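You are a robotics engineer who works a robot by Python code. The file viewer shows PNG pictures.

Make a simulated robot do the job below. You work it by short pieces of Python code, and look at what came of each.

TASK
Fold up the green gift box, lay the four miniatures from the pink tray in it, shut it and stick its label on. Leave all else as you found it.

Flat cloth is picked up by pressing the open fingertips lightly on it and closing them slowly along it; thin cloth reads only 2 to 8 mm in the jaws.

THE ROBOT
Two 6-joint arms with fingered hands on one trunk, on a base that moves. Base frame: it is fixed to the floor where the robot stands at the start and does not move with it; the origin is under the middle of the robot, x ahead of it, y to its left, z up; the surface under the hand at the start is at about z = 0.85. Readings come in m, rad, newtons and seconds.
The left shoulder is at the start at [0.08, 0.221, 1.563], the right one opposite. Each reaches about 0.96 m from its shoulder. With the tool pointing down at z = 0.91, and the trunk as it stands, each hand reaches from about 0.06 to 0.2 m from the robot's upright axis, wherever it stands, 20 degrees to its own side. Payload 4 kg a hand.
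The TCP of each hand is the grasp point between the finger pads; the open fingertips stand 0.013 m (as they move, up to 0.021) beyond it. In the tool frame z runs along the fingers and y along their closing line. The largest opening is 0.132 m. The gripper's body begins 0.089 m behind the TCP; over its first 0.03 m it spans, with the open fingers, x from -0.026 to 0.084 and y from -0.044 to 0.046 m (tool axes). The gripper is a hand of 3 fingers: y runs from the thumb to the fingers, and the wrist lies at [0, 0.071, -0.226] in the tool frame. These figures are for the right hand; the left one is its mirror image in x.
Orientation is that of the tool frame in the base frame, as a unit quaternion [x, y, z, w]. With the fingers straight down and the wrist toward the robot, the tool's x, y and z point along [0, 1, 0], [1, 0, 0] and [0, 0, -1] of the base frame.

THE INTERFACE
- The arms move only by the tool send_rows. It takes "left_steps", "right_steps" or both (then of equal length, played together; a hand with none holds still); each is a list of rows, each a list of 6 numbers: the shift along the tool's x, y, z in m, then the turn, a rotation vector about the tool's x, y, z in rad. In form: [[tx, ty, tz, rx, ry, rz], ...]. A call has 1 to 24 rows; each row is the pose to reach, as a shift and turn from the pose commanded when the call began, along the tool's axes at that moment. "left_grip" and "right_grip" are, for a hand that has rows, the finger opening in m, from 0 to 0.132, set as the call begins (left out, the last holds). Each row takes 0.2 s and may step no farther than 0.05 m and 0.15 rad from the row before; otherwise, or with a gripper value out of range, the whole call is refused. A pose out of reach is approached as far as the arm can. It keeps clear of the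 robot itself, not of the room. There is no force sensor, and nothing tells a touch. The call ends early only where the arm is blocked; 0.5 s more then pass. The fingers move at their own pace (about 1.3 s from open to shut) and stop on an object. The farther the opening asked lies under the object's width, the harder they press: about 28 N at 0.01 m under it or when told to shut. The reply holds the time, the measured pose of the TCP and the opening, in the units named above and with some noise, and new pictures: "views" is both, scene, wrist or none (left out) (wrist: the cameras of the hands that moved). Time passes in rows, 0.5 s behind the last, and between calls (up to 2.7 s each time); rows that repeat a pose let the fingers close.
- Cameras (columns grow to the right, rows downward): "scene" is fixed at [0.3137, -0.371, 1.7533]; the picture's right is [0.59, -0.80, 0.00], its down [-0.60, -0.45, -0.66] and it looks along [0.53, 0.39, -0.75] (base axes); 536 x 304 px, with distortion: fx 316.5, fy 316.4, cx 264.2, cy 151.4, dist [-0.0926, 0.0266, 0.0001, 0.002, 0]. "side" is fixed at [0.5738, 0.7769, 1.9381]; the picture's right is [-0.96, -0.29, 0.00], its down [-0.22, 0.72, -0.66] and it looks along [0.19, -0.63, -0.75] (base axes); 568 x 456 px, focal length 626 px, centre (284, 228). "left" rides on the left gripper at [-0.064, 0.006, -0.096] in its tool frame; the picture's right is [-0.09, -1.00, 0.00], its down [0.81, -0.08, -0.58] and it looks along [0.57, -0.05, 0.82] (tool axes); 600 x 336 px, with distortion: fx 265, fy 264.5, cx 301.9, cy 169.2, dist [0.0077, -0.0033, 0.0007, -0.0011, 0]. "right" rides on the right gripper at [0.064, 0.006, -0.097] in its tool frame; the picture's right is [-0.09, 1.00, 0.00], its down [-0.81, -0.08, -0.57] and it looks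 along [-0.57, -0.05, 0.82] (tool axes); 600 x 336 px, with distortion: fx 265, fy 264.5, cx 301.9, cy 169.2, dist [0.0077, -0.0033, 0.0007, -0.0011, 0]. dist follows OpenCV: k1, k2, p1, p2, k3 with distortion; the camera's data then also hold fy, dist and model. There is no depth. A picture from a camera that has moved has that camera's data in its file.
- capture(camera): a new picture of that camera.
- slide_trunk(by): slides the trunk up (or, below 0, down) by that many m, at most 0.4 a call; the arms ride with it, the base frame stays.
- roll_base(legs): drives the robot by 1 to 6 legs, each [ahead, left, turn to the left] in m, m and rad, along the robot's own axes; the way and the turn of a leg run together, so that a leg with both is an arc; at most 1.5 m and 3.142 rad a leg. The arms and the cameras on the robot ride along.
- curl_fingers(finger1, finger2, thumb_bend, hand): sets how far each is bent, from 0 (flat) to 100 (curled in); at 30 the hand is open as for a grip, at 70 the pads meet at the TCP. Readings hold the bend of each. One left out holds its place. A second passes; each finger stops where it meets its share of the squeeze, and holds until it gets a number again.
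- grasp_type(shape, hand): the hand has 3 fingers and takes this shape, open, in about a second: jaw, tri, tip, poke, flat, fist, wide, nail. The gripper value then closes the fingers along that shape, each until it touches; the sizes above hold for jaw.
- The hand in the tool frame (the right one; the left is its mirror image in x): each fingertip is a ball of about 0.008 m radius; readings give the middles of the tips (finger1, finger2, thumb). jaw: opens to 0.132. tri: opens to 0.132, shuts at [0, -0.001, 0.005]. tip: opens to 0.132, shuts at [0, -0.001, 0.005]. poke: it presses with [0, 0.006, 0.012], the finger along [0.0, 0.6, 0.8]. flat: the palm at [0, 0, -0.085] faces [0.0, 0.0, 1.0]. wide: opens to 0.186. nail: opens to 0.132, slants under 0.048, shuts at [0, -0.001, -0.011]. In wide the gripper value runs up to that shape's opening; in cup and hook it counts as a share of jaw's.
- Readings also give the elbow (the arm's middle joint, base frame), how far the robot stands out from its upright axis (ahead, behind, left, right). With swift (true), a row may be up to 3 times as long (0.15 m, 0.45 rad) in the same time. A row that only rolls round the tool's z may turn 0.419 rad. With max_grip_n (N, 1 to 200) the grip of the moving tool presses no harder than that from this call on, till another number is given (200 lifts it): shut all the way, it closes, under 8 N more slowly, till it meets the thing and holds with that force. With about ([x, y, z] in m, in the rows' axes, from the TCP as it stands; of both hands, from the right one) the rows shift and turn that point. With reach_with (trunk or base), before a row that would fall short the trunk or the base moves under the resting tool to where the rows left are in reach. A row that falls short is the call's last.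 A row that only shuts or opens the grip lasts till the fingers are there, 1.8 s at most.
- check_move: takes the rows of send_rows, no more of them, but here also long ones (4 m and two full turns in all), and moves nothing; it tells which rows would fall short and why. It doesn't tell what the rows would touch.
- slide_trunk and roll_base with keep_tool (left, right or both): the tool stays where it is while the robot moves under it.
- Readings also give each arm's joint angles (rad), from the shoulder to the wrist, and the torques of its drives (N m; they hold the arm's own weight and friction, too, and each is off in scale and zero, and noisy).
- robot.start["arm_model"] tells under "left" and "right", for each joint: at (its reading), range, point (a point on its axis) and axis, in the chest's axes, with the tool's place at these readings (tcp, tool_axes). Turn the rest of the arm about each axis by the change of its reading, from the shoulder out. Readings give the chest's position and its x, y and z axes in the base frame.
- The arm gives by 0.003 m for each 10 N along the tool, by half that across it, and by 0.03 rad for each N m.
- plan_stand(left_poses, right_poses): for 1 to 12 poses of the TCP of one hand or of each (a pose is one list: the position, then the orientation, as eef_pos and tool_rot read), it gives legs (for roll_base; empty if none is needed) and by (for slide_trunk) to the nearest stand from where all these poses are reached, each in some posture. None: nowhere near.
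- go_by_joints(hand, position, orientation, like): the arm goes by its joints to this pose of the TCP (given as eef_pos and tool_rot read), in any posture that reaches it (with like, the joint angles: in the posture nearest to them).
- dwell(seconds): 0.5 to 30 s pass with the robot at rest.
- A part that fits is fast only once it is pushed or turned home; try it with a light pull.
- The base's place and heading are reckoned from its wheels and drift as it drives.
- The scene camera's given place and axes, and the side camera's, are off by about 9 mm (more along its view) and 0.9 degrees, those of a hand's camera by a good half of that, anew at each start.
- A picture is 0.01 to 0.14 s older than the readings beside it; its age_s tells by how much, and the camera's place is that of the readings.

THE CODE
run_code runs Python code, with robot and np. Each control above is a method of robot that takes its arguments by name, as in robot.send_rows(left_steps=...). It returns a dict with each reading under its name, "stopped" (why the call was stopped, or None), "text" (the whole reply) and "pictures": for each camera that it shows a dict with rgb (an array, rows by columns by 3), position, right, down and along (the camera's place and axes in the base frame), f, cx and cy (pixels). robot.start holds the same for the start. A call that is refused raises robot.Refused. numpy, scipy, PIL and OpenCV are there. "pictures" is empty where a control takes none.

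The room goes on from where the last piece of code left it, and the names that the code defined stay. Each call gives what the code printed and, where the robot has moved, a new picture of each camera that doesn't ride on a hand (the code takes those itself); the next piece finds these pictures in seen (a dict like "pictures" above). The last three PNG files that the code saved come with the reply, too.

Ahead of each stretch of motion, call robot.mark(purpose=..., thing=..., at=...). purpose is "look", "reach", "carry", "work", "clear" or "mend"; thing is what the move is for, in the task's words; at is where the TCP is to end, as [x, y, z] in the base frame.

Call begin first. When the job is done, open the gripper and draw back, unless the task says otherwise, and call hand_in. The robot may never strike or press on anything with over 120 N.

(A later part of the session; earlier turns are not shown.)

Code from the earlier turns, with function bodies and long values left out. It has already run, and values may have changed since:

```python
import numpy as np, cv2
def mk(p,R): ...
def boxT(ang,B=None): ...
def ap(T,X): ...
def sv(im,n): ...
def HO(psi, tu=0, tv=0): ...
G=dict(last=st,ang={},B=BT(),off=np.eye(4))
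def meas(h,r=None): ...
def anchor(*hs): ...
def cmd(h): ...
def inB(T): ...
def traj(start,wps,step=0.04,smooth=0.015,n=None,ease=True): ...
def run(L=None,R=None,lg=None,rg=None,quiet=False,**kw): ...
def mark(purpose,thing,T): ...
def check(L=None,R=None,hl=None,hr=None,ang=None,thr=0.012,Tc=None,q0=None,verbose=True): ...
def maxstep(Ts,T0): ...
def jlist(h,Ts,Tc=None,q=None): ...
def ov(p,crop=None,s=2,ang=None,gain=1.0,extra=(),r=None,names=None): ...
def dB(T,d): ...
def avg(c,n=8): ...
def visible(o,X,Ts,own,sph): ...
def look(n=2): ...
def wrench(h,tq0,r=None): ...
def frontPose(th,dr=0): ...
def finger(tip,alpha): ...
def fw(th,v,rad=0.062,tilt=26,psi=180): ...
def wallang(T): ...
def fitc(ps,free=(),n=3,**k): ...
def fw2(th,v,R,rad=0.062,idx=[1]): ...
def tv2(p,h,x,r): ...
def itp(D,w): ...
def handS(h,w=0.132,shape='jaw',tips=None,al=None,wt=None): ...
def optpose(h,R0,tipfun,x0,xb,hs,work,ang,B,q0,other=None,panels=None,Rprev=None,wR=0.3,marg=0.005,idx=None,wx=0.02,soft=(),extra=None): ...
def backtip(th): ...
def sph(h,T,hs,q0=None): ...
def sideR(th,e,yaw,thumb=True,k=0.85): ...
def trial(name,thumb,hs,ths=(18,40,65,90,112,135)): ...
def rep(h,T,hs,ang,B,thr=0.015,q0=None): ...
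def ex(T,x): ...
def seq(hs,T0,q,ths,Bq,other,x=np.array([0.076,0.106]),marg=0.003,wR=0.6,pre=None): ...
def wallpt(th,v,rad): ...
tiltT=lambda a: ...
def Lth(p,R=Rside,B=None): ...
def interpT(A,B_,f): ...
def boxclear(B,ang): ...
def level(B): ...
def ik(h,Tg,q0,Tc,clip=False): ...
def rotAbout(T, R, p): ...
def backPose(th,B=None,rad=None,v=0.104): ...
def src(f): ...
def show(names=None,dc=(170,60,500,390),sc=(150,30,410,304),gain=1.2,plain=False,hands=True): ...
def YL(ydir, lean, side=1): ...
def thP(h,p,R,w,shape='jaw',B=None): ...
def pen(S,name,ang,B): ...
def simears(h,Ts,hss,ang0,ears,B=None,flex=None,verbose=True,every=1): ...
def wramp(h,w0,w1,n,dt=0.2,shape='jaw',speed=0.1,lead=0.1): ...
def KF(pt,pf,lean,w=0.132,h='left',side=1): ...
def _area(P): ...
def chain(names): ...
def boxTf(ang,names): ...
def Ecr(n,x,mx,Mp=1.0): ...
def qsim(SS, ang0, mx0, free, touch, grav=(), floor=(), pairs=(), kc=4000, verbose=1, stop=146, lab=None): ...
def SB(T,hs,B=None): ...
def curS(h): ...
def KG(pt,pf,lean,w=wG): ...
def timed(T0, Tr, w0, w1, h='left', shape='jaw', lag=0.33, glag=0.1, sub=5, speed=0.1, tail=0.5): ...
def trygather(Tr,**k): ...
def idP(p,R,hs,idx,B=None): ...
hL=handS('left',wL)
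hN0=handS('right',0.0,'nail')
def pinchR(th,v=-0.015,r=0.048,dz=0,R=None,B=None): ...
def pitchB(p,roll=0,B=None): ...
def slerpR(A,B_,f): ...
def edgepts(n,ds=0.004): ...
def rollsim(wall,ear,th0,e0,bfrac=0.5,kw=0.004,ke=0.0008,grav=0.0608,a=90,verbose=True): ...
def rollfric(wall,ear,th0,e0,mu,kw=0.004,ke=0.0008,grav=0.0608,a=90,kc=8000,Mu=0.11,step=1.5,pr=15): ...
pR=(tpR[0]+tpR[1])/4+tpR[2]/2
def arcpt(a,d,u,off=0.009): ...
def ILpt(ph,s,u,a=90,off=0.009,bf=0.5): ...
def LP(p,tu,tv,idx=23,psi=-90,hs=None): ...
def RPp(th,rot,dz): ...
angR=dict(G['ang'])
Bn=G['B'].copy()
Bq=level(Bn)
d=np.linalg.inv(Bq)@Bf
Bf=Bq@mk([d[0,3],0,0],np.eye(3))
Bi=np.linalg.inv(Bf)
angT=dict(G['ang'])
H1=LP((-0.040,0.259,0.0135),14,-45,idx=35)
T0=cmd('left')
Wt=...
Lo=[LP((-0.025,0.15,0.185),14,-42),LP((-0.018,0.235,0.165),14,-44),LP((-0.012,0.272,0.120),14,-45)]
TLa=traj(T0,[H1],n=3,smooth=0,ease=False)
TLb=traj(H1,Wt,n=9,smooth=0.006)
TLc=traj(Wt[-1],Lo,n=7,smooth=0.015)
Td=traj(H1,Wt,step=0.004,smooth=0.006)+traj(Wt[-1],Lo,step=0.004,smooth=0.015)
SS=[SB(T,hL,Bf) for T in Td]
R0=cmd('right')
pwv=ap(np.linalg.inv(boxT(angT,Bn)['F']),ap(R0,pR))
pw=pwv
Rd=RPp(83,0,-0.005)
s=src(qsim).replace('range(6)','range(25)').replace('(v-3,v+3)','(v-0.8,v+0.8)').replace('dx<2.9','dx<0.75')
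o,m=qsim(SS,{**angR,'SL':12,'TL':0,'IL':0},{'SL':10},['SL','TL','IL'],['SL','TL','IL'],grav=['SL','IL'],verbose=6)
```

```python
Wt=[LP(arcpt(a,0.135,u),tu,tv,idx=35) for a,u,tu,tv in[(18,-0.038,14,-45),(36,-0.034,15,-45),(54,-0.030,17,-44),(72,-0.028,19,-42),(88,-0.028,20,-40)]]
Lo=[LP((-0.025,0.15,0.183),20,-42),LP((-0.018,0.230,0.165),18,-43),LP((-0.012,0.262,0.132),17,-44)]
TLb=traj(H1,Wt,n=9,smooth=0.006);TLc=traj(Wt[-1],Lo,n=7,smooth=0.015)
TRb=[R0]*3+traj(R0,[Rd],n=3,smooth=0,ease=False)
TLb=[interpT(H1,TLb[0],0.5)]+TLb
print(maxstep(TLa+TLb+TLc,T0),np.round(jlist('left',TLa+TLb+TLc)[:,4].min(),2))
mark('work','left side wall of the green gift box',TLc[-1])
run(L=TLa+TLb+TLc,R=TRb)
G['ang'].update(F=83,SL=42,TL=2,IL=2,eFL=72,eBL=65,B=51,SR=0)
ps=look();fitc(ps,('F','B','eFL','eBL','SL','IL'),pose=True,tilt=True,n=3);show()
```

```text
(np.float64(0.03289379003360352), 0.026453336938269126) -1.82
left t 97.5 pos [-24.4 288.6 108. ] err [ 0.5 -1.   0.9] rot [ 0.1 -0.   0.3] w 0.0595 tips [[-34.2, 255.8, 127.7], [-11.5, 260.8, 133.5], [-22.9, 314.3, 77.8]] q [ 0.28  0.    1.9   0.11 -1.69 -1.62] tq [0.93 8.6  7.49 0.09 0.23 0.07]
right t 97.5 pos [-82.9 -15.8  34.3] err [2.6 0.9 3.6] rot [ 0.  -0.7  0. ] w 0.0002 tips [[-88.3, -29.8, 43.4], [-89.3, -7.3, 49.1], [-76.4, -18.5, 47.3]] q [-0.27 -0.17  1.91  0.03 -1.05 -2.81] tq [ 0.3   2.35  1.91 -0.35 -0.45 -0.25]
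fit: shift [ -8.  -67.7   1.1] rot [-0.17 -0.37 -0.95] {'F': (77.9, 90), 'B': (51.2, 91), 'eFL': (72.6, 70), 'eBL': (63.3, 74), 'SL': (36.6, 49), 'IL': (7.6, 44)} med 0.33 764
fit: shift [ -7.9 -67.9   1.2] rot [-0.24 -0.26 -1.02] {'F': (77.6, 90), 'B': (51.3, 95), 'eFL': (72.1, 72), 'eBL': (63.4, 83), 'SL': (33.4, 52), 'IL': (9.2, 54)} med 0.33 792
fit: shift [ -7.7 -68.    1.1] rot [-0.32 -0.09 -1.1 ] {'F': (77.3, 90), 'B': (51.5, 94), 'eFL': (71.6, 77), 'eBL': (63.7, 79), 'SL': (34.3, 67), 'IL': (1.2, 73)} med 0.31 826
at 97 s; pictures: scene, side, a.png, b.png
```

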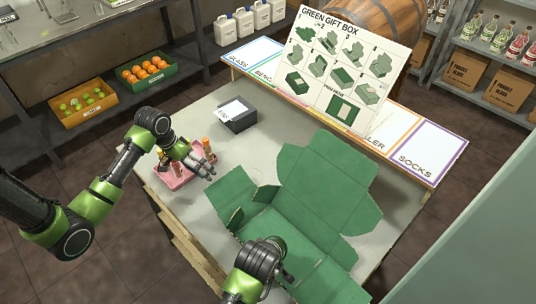

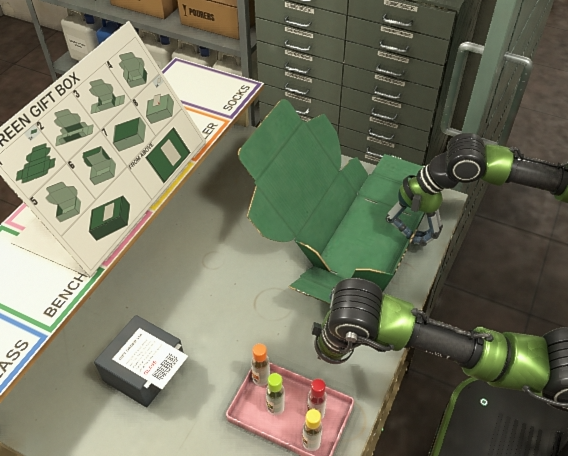

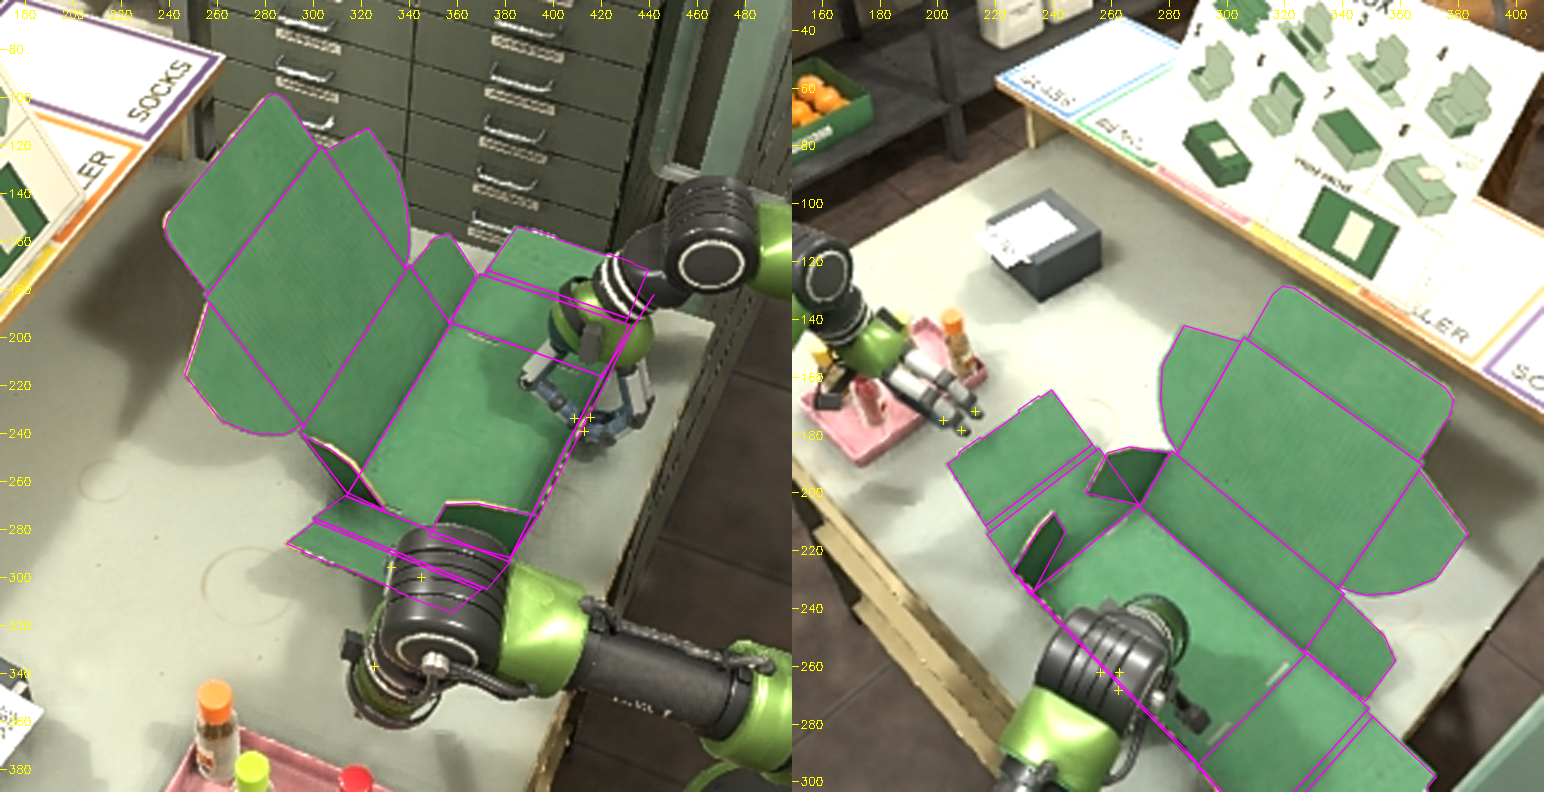

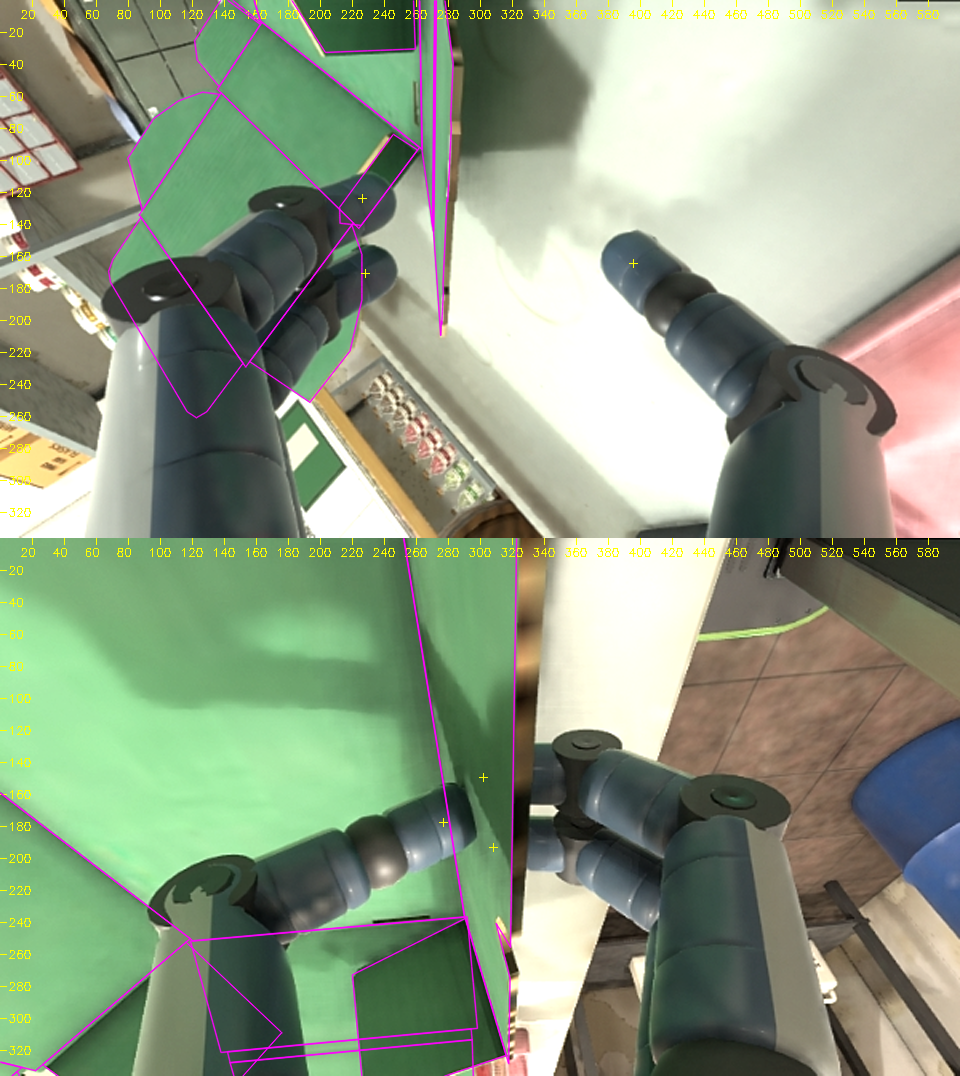

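```python
G['ang'].update(TL=0.5,IL=0.5,SL=35.5);fitc(ps,('F','B','SL'),pose=True,n=2)
G['B']=level(G['B']);Bf=G['B'].copy();Bi=np.linalg.inv(Bf);angR=dict(G['ang'])
anchor('left');T0=cmd('left');FI=[11,23]
U=[LP((-0.020,0.272,0.105),17,-36,FI),LP((-0.018,0.268,0.076),16,-31,FI),LP((-0.016,0.252,0.080),16,-31,FI),LP((-0.014,0.231,0.103),17,-34,FI),LP((-0.012,0.194,0.126),18,-37,FI),LP((-0.010,0.155,0.138),19,-39,FI),LP(ILpt(0,0.054,-0.01),19,-40,FI)]
V=[LP(ILpt(ph,s,-0.01)+[0,0,dz],tu,tv,FI) for ph,s,dz,tu,tv in[(20,0.053,0.001,18,-39),(40,0.052,0.002,17,-37),(60,0.051,0.003,16,-34),(78,0.050,0.0035,15,-30)]]
Td=traj(T0,U+V,step=0.003,smooth=0.005);SS=[SB(T,hL,Bf) for T in Td]
def qsim2(SS,ang0,mx0,free,touch,stops,**k):
    global Ecr
    E0=Ecr
    def E1(n,x,mx,Mp=1.0): return E0(n,x,mx,Mp)+0.01*max(x-stops.get(n,999),0)**2
    Ecr=E1
    try: return qsim(SS,ang0,mx0,free,touch,**k)
    finally: Ecr=E0
o,m=qsim2(SS,angR,{'SL':75},['SL','TL','IL'],['SL','TL','IL'],{'SL':91},grav=['SL','IL'],verbose=7)
Rm=meas('right');pp=ap(Rm,pR);pw=ap(np.linalg.inv(boxT(G['ang'],Bf)['F']),pp);rP=-pw[0]-0.0785;Rr=inB(Rm)[:3,:3];print(np.round(pw*1000,1),np.round(ap(Bi,pp)*1000,1))
Ru=RPp(91,10,-0.0055)
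check(L=Td,R=[Ru],hl=hL,hr=hN0,ang=[{**a,'F':90,'eFL':max(72,a['SL']),'eBL':max(64,a['SL'])} for a in o],thr=0.035)
```

```text
fit: shift [ -7.7 -68.    1.1] rot [-0.32 -0.09 -1.06] {'F': (77.3, 90), 'B': (51.5, 95), 'SL': (35.2, 68)} med 0.32 825
fit: shift [ -7.7 -67.9   1.1] rot [-0.32 -0.09 -1.07] {'F': (77.3, 90), 'B': (51.5, 95), 'SL': (35.3, 68)} med 0.31 826
0 SL 36 TL -0 IL -0 | 
7 SL 36 TL -0 IL -0 | 
14 SL 36 TL -0 IL -0 | 
21 SL 36 TL -0 IL -0 | 
28 SL 39 TL 1 IL 0 | IL:s7(-34,288,-10) 0.1N
35 SL 45 TL 2 IL 2 | IL:s6(-35,294,-8) 0.3N
42 SL 51 TL 3 IL 3 | IL:s7(-31,284,-10) 0.6N
49 SL 58 TL 4 IL 4 | IL:s7(-31,283,-10) 0.6N
56 SL 64 TL 5 IL 4 | IL:s7(-30,282,-10) 0.7N
63 SL 71 TL 5 IL 4 | IL:s11(-22,258,-9) 1.1N
70 SL 80 TL 5 IL 5 | IL:s11(-21,258,-9) 1.2N
77 SL 89 TL 5 IL 5 | IL:s11(-21,258,-9) 1.2N
84 SL 91 TL 17 IL 7 | IL:s11(-21,259,-8) 2.6N
91 SL 91 TL 37 IL 9 | IL:s11(-21,259,-8) 2.6N
98 SL 91 TL 54 IL 9 | IL:s11(-22,258,-8) 2.6N
103 SL 91 TL 63 IL 9 | IL:s11(-22,258,-8) 2.6N
[-125.1  -19.9    1.7] [-87.1 -19.9  46.8]
n 104 jointmargin {'left': (0.26, 4, 103), 'right': (0.18, 5, 103)} maxdq {'left': 0.01, 'right': 0.0} qend {'left': [-0.33, 0.11, 1.78, -0.24, -1.75, -1.18], 'right': [-0.23, -0.04, 1.78, 0.09, -1.22, -2.83]}
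   r f2-F -1@0 ; r f1-F -1@0 ; l f1-IL -1@86 ; r th-F -0@0 ; l f2-IL 2@37 ; l th-SL 7@103 ; l th-TL 9@103 ; l th-eFL 11@103 ; l th-IL 17@103 ; r cam-F 19@0 ; r cam-eFR 23@0 ; l body-botR 25@23 ; r th-base 28@0 ; r f1-base 30@0 ; r th-table 30@0 ; l th-botR 31@15 ; r f1-table 31@0 ; l th-table 31@25 ; r body-F 32@0 ; l th-tray 33@24 ; l th-eBL 34@103 ; LR - 77@103,f1,body
at 97 s; pictures: none, as the robot has not moved
```

```python
TLd=traj(T0,U+V,step=0.026,smooth=0.005);n=len(TLd);print(n,maxstep(TLd,T0))
R0=cmd('right');k=int(np.argmin([np.linalg.norm(T[:3,3]-U[4][:3,3]) for T in TLd]));print(k)
TRd=[R0]*(k-1)+[interpT(R0,Ru,f) for f in(0.35,0.7,1)]
mark('work','left inner wall of the green gift box',TLd[-1])
run(L=TLd,R=TRd)
G['ang'].update(F=88,SL=91,TL=50,IL=24,eFL=90,eBL=110,B=53)
ps=look();fitc(ps,('F','B','eFL','eBL','SL','TL','IL'),pose=True,tilt=True,n=3);show()
```

```text
14 (np.float64(0.02405266367572963), 0.07216019899338785)
6
left t 100.7 pos [-13.1 107.8  96.8] err [-1.8  3.3  3.3] rot [-0.5 -0.1  0.2] w 0.0599 tips [[-22.8, 71.3, 109.7], [-0.3, 74.7, 114.8], [-11.7, 139.8, 73.3]] q [-0.32  0.09  1.81 -0.24 -1.76 -1.18] tq [-2.07  7.71  4.75  0.5  -0.12 -0.1 ]
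right t 100.7 pos [-78.2 -16.4  34.3] err [2.7 0.2 4.4] rot [-0.  -0.4 -0.3] w 0.0024 tips [[-83.0, -30.7, 45.8], [-83.3, -8.0, 51.0], [-69.4, -19.6, 47.8]] q [-0.23 -0.05  1.8   0.09 -1.23 -2.82] tq [-0.28  4.28  1.11 -0.07  0.34 -0.1 ]
fit: shift [ -7.5 -65.9   1.3] rot [-0.37 -0.41 -1.34] {'F': (92.2, 73), 'B': (54.6, 31), 'eFL': (88.1, 49), 'eBL': (119.3, 31), 'SL': (90.3, 81), 'TL': (30.5, 39), 'IL': (43.4, 68)} med 0.32 680
fit: shift [ -7.5 -66.6   1.1] rot [-0.44 -0.51 -1.36] {'F': (92.3, 73), 'B': (54.5, 34), 'eFL': (86.3, 49), 'eBL': (118.4, 31), 'SL': (85.0, 61), 'TL': (59.6, 29), 'IL': (17.0, 50)} med 0.31 633
fit: shift [ -7.5 -66.2   1.2] rot [-0.44 -0.51 -1.38] {'F': (92.3, 73), 'B': (54.5, 32), 'eFL': (86.3, 54), 'eBL': (119.1, 31), 'SL': (89.1, 77), 'TL': (35.7, 34), 'IL': (38.1, 71)} med 0.32 680
at 101 s; pictures: scene, side, a.png, b.png
```

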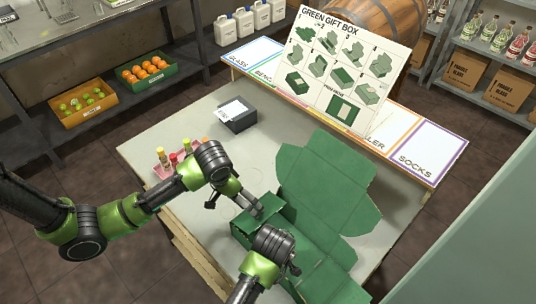

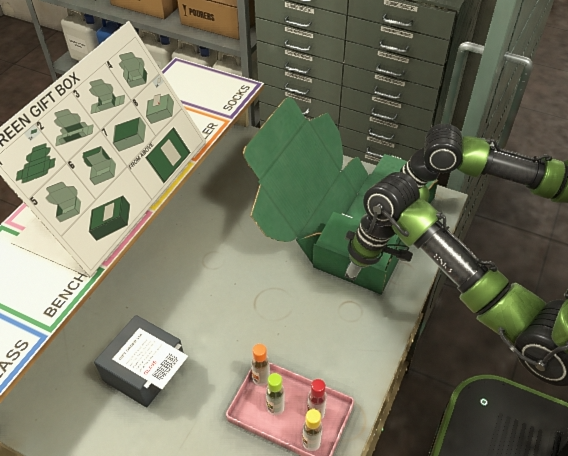

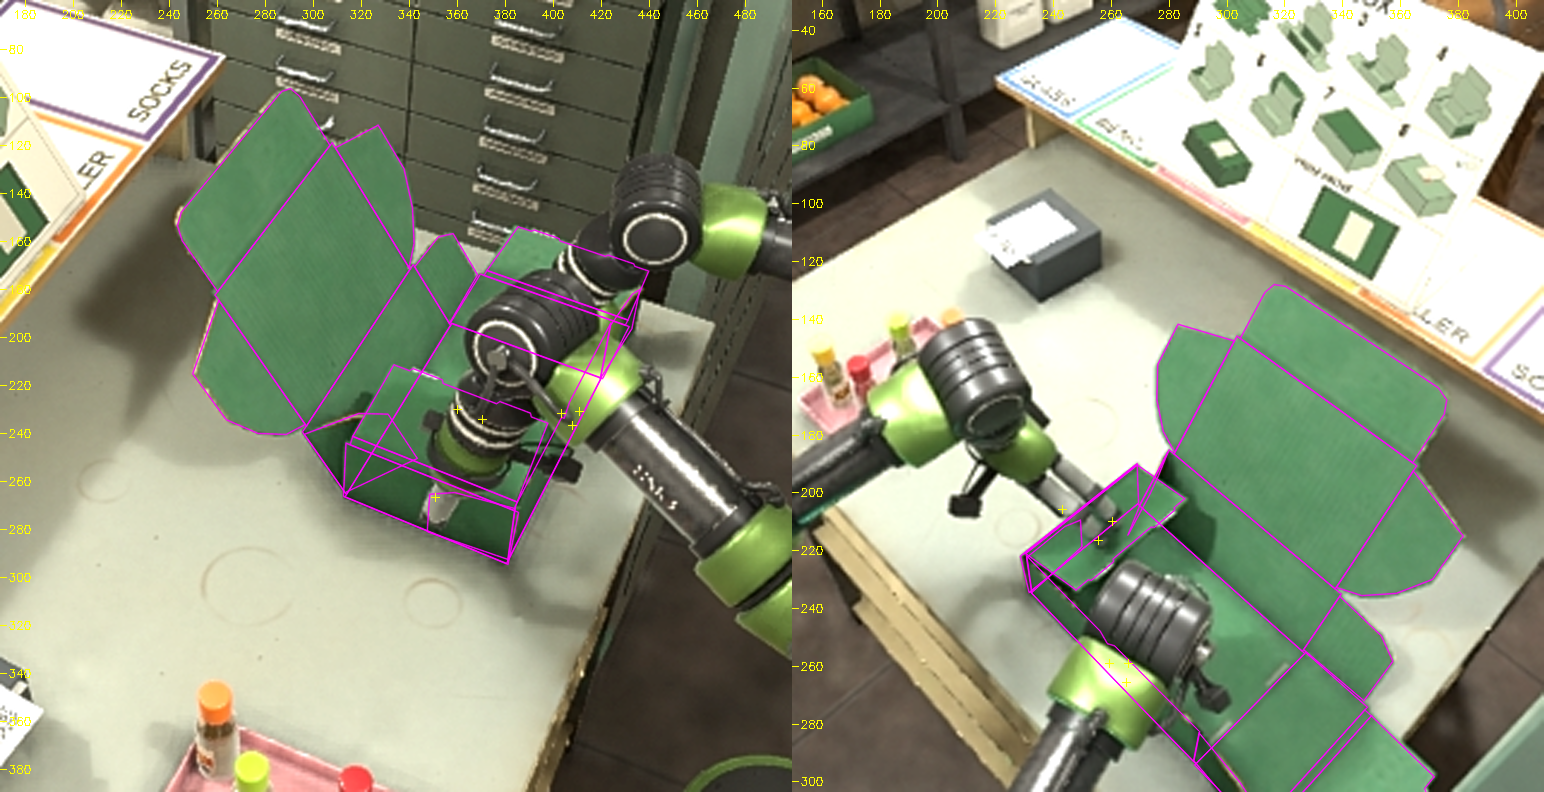

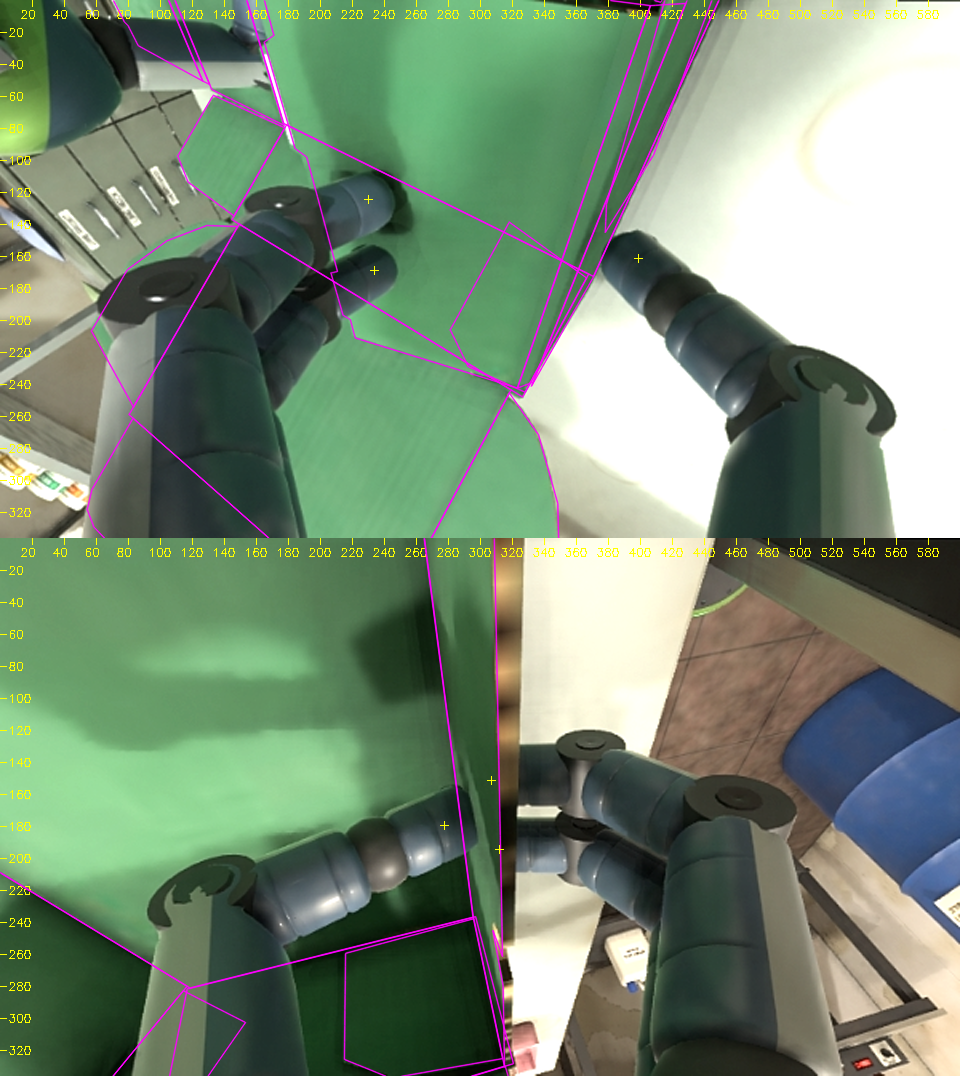

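```python
G['B']=level(G['B']);Bf=G['B'].copy();Bi=np.linalg.inv(Bf);G['ang'].update(SL=90,TL=35,IL=39);angR=dict(G['ang'])
hN4=handS('right',0.043,'nail')
def hookP(th,r,tu,tv=8,off=0.011,v=-0.03,extra=(0,0,0)):
    a=np.radians(th);p=np.array([0.0785+r*np.cos(a)+off*np.sin(a),v,0.001+r*np.sin(a)-off*np.cos(a)])+extra
    return idP(p,HO(180,tu,tv),hN4,35,Bf)
for th,tu,off in[(54,14,0.018),(65,18,0.012),(78,22,0.010),(92,26,0.009)]:
    T=hookP(th,0.283,tu,off=off);print(th);rep('right',T,hN4,{**angR,'B':th,'lid':0,'F':75},Bf,thr=0.03)
R0=meas('right');print(np.round(inB(R0),3))
```

```text
54
  q [-0.17  0.59  1.31 -0.1  -0.95 -2.85] m 0.15 e 0.0 th-tuck 1; f1-lid 10;
65
  q [-0.2   0.44  1.62 -0.14 -1.05 -2.83] m 0.17 e 0.0 th-tuck -2; f1-lid 23;
78
  q [-0.24  0.29  1.9  -0.19 -1.11 -2.8 ] m 0.2 e 0.0001 th-tuck -1;
92
  q [-0.3   0.1   2.14 -0.28 -1.12 -2.75] m 0.25 e 0.0 th-tuck -0;
[[-0.004 -0.977 -0.213 -0.078]
 [-0.971 -0.047  0.235 -0.019]
 [-0.239  0.208 -0.948  0.034]
 [ 0.     0.     0.     1.   ]]
at 101 s; pictures: none, as the robot has not moved
```

```python
L0=cmd('left');L1=dB(L0,(0.014,0.006,0.0085))
PH=idP((0.281,-0.03,0.264),HO(180,14,8),hN4,35,Bf)
wp=[dB(R0,(0.002,-0.006,0.07)),idP((0.08,-0.03,0.225),HO(180,10,10),hN4,35,Bf),idP((0.225,-0.03,0.280),HO(180,14,8),hN4,35,Bf),PH]
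TRh=traj(cmd('right'),wp,step=0.047,smooth=0.02);print(len(TRh))
check(L=[L1],R=TRh,hl=hL,hr=hN4,ang={**angR,'F':80,'IL':33},thr=0.025)
mark('work','left inner wall of the green gift box',L1)
run(L=[interpT(L0,L1,0.6),L1])
mark('reach','lid of the green gift box',PH)
r=run(R=[cmd('right')],rg=0.043)
if r['right_width']>0.03: run(R=TRh)
G['ang'].update(F=76,SL=90,TL=32,IL=34)
ps=look();fitc(ps,('F','B','eFL','eBL','SL','IL','lid'),pose=True,tilt=True,n=3);show()
```

```text
11
n 11 jointmargin {'left': (0.25, 4, 0), 'right': (0.13, 5, 10)} maxdq {'left': 0.0, 'right': 0.17} qend {'left': [-0.3, 0.14, 1.76, -0.24, -1.75, -1.2], 'right': [-0.16, 0.68, 1.27, -0.09, -1.01, -2.87]}
   l f1-IL 0@0 ; r f2-F 5@0 ; r f1-F 6@0 ; l f2-IL 6@0 ; l th-SL 10@0 ; l th-TL 10@0 ; r th-tuck 14@9 ; l th-IL 15@0 ; r f1-tuck 16@10 ; l th-eFL 17@0 ; r f2-tuck 18@10 ; LR - 83@3,f1,f2
left t 101.7 pos [ -0.5 107.9 102.1] err [-2.4 -0.7  0.1] rot [-0.1  0.1 -0. ] w 0.0621 tips [[-10.6, 67.6, 115.4], [12.4, 74.7, 119.8], [0.8, 140.1, 78.8]] q [-0.3   0.13  1.78 -0.24 -1.76 -1.21] tq [ 1.   10.06  6.77 -0.27  0.16  0.07]
right t 103.1 pos [-79.4 -18.4  27.9] err [ 1.7  0.4 -2. ] rot [-0.1 -0.1 -0.2] w 0.0425 tips [[-105.6, -33.9, 41.4], [-105.8, -11.2, 47.9], [-47.5, -20.0, 33.0]] q [-0.23 -0.05  1.79  0.09 -1.22 -2.82] tq [ 0.23  8.43  6.87  0.09  0.32 -0.02]
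right t 105.9 pos [252.7 -28.  244.5] err [-1.2 -0.7 -0.1] rot [-0.1  0.1 -0. ] w 0.0428 tips [[221.7, -40.2, 246.2], [221.1, -16.9, 250.1], [278.8, -30.8, 263.3]] q [-0.16  0.66  1.33 -0.09 -1.04 -2.87] tq [ 1.03 20.46  6.75 -0.23  0.66  0.11]
fit: shift [ -5.7 -67.7  -2. ] rot [-0.54 -1.59 -1.29] {'F': (81.6, 10), 'B': (57.1, 28), 'eFL': (82.8, 39), 'eBL': (111.9, 31), 'SL': (87.0, 58), 'IL': (41.4, 65), 'lid': (-5.8, 0)} med 0.39 610
fit: shift [ -5.8 -67.6  -2.1] rot [-0.57 -1.69 -1.32] {'F': (87.0, 17), 'B': (57.0, 27), 'eFL': (84.5, 36), 'eBL': (112.1, 31), 'SL': (87.1, 62), 'IL': (39.5, 66), 'lid': (-5.7, 0)} med 0.4 616
fit: shift [ -5.8 -67.6  -2.2] rot [-0.58 -1.79 -1.31] {'F': (87.1, 17), 'B': (56.9, 26), 'eFL': (84.5, 35), 'eBL': (112.2, 31), 'SL': (87.1, 62), 'IL': (38.9, 63), 'lid': (-5.7, 0)} med 0.39 610
at 106 s; pictures: scene, side, a.png, b.png
```

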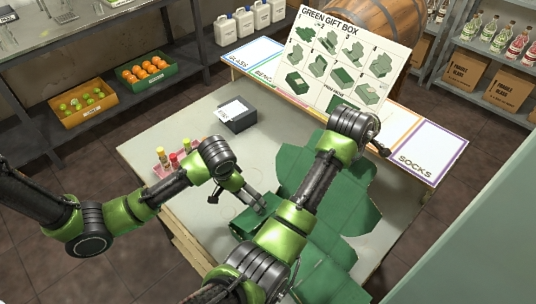

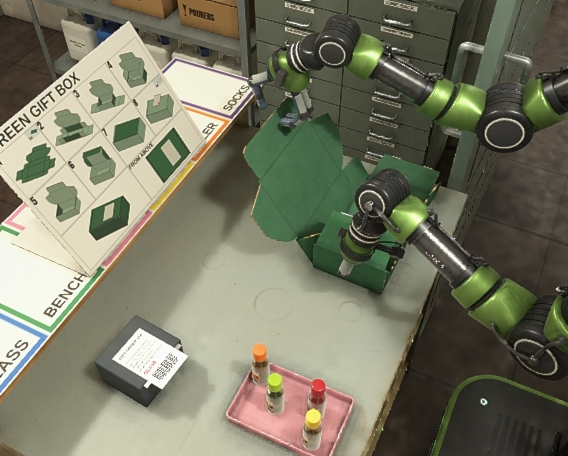

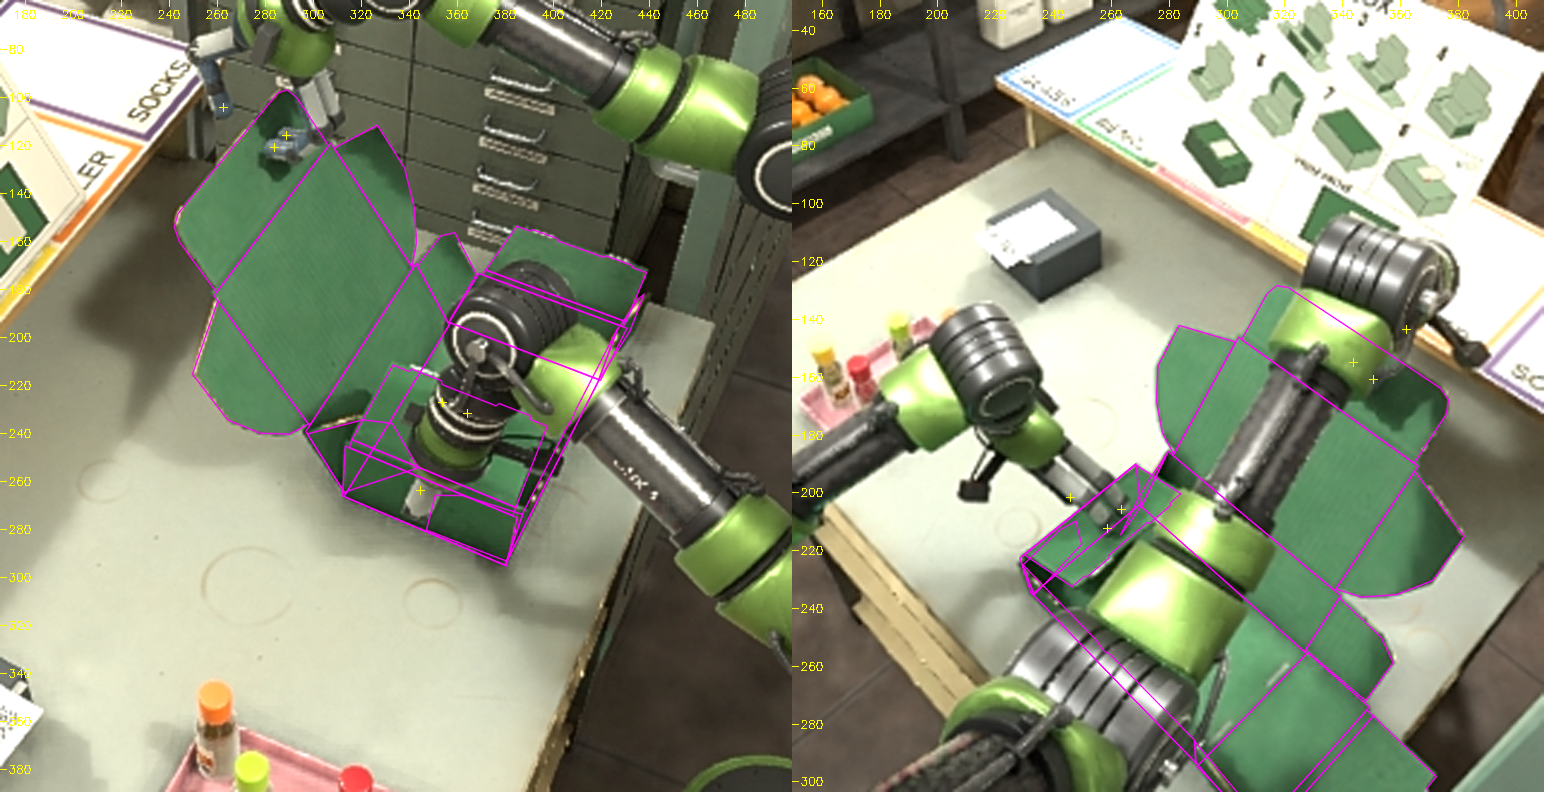

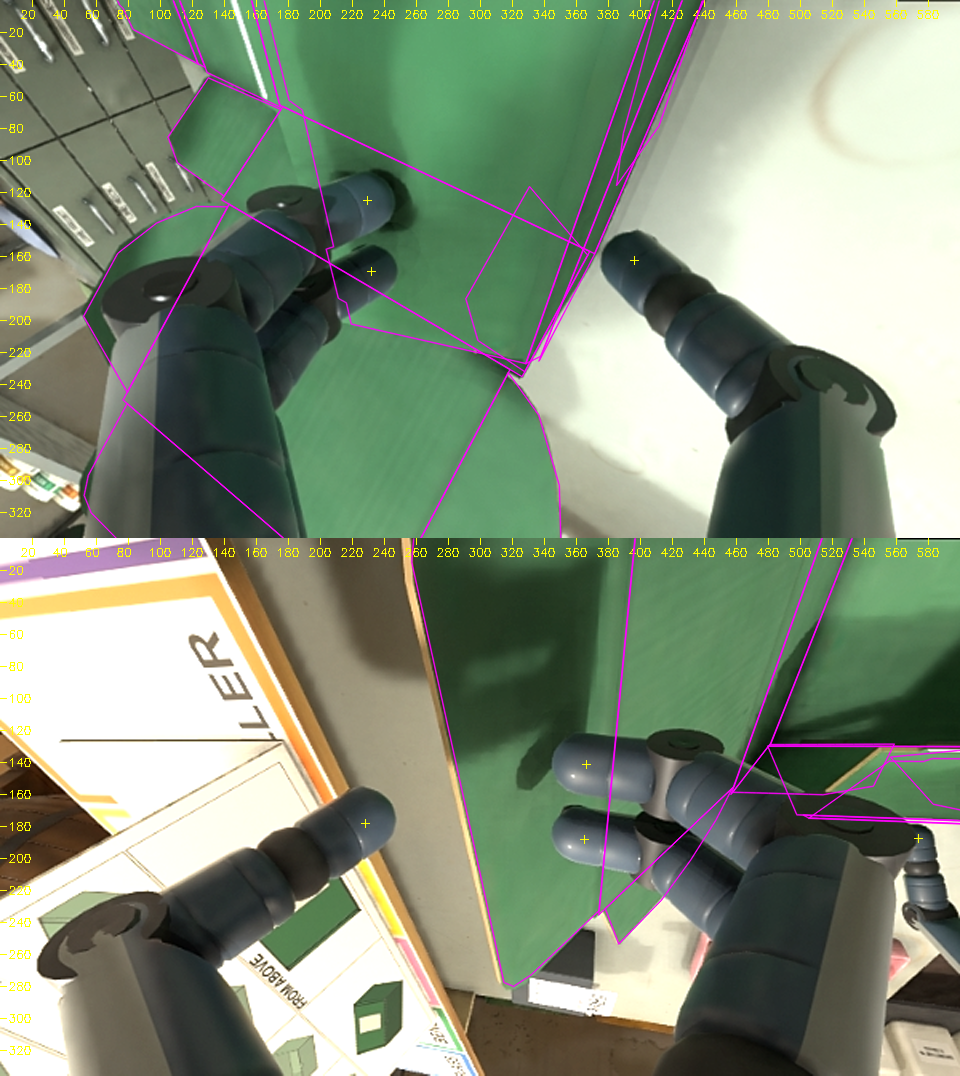

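```python
G['B']=Bf.copy();G['ang'].update(F=80,SL=90,TL=35,IL=37,B=54.5,lid=-1,eBL=116,eFL=88)
fitc(ps,('F','B','eFL','eBL','SL','IL','TL','eFR'),pose=True,n=4)
a=ov(G['ps']['side'],(290,190,430,310),6,gain=1.4);b=ov(G['ps']['side'],(290,190,430,310),6,gain=1.4,names=[]);sv(np.hstack([a,b]),'a.png')
a=ov(G['ps']['scene'],(210,170,320,270),7,gain=1.4);b=ov(G['ps']['scene'],(210,170,320,270),7,gain=1.4,names=[]);sv(np.hstack([a,b]),'c.png')
```

```text
fit: shift [ -6.3 -66.9   0. ] rot [ 0.    0.   -1.08] {'F': (82.4, 17), 'B': (55.5, 26), 'eFL': (85.1, 36), 'eBL': (113.8, 26), 'SL': (89.4, 57), 'IL': (80.0, 68), 'TL': (-2.5, 0), 'eFR': (-8.1, 12)} med 0.41 562
fit: shift [ -6.1 -66.8   0. ] rot [ 0.   0.  -1.1] {'F': (82.9, 17), 'B': (55.5, 27), 'eFL': (85.0, 39), 'eBL': (114.3, 31), 'SL': (90.3, 54), 'IL': (110.3, 62), 'TL': (-32.8, 11), 'eFR': (-8.5, 12)} med 0.42 576
fit: shift [ -6.  -66.9   0. ] rot [ 0.   0.  -1.1] {'F': (82.5, 16), 'B': (55.6, 28), 'eFL': (85.2, 38), 'eBL': (114.5, 39), 'SL': (95.3, 55), 'IL': (141.3, 72), 'TL': (-76.0, 0), 'eFR': (-8.4, 12)} med 0.42 584
fit: shift [ -6.  -66.8   0. ] rot [ 0.   0.  -1.1] {'F': (82.7, 16), 'B': (55.5, 28), 'eFL': (85.4, 40), 'eBL': (114.5, 38), 'SL': (95.5, 56), 'IL': (140.7, 74), 'TL': (-77.9, 0), 'eFR': (-8.5, 12)} med 0.4 586
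at 106 s; pictures: a.png, c.png
```

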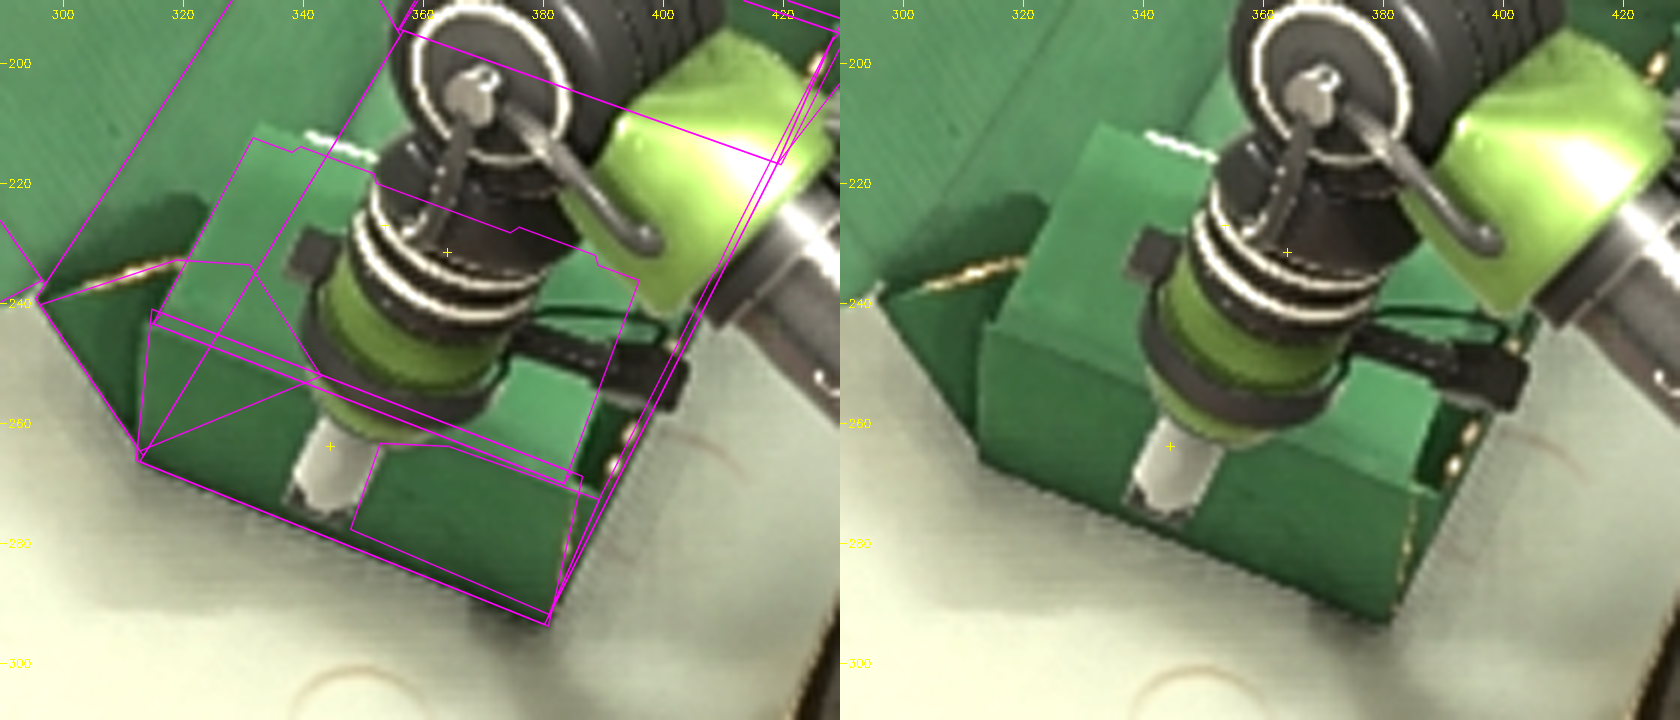

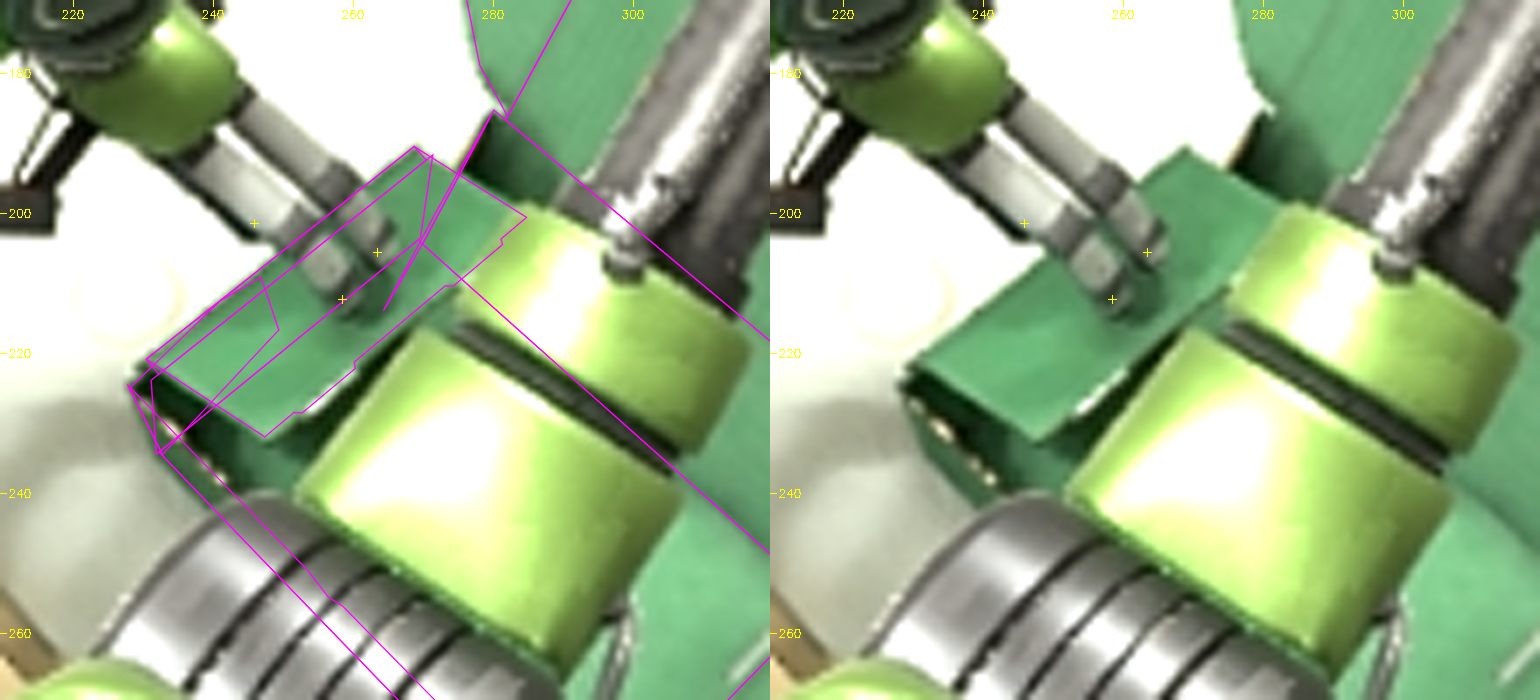

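```python
G['ang'].update(SL=89.5,TL=36,IL=37);G['B']=level(G['B']);Bf=G['B'].copy();Bi=np.linalg.inv(Bf);angR=dict(G['ang'])
wp=[hookP(54,0.290,14,off=0.024),hookP(56,0.281,15,off=0.016),hookP(66,0.281,18,off=0.012),hookP(79,0.281,22,off=0.010),hookP(94,0.281,26,off=0.009)]
TRp=traj(cmd('right'),wp,step=0.034,smooth=0.006);print(len(TRp))
check(R=TRp[-1:],hr=hN4,ang={**angR,'B':92,'lid':2,'eBL':90},thr=0.03)
mark('work','back wall of the green gift box',TRp[-1])
run(R=TRp)
G['ang'].update(B=88,lid=5,eBL=90,tuck=2)
ps=look();fitc(ps,('F','B','eFL','eBL','SL','IL','lid','tuck'),pose=True,n=3);show()
```

```text
9
n 1 jointmargin {'left': (0.25, 4, 0), 'right': (0.25, 5, 0)} maxdq {'left': 0.0, 'right': 0.0} qend {'left': [-0.3, 0.14, 1.77, -0.24, -1.76, -1.21], 'right': [-0.31, 0.08, 2.17, -0.28, -1.12, -2.75]}
   r th-tuck -3@0 ; l f1-IL 4@0 ; l th-SL 10@0 ; l th-TL 10@0 ; l f2-IL 11@0 ; l th-eFL 15@0 ; l th-IL 15@0 ; l th-eBL 20@0 ; LR - 115@0,f2,f2
right t 108.8 pos [ 45.  -27.4 256.3] err [-0.5 -0.8 -1.1] rot [ 0.1 -0.3 -0.3] w 0.0428 tips [[13.9, -38.5, 251.3], [13.3, -15.2, 255.2], [67.3, -31.4, 280.5]] q [-0.31  0.07  2.18 -0.29 -1.12 -2.74] tq [ 0.16 10.39  6.27 -0.09  0.68  0.  ]
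fit: shift [ -7.9 -70.5   0. ] rot [ 0.    0.   -1.54] {'F': (84.6, 67), 'B': (91.8, 35), 'eFL': (81.4, 31), 'eBL': (90.0, 0), 'SL': (85.3, 46), 'IL': (37.0, 49), 'lid': (2.9, 0), 'tuck': (-2.8, 82)} med 0.34 570
fit: shift [ -8.  -70.6   0. ] rot [ 0.    0.   -1.52] {'F': (84.6, 67), 'B': (91.8, 35), 'eFL': (81.4, 31), 'eBL': (90.0, 0), 'SL': (85.3, 46), 'IL': (35.2, 51), 'lid': (2.8, 0), 'tuck': (-2.2, 86)} med 0.39 576
fit: shift [ -8.  -70.6   0. ] rot [ 0.    0.   -1.53] {'F': (84.6, 67), 'B': (91.9, 34), 'eFL': (81.4, 32), 'eBL': (90.0, 0), 'SL': (85.3, 46), 'IL': (35.1, 51), 'lid': (2.8, 0), 'tuck': (-2.1, 86)} med 0.38 576
at 109 s; pictures: scene, side, a.png, b.png
```

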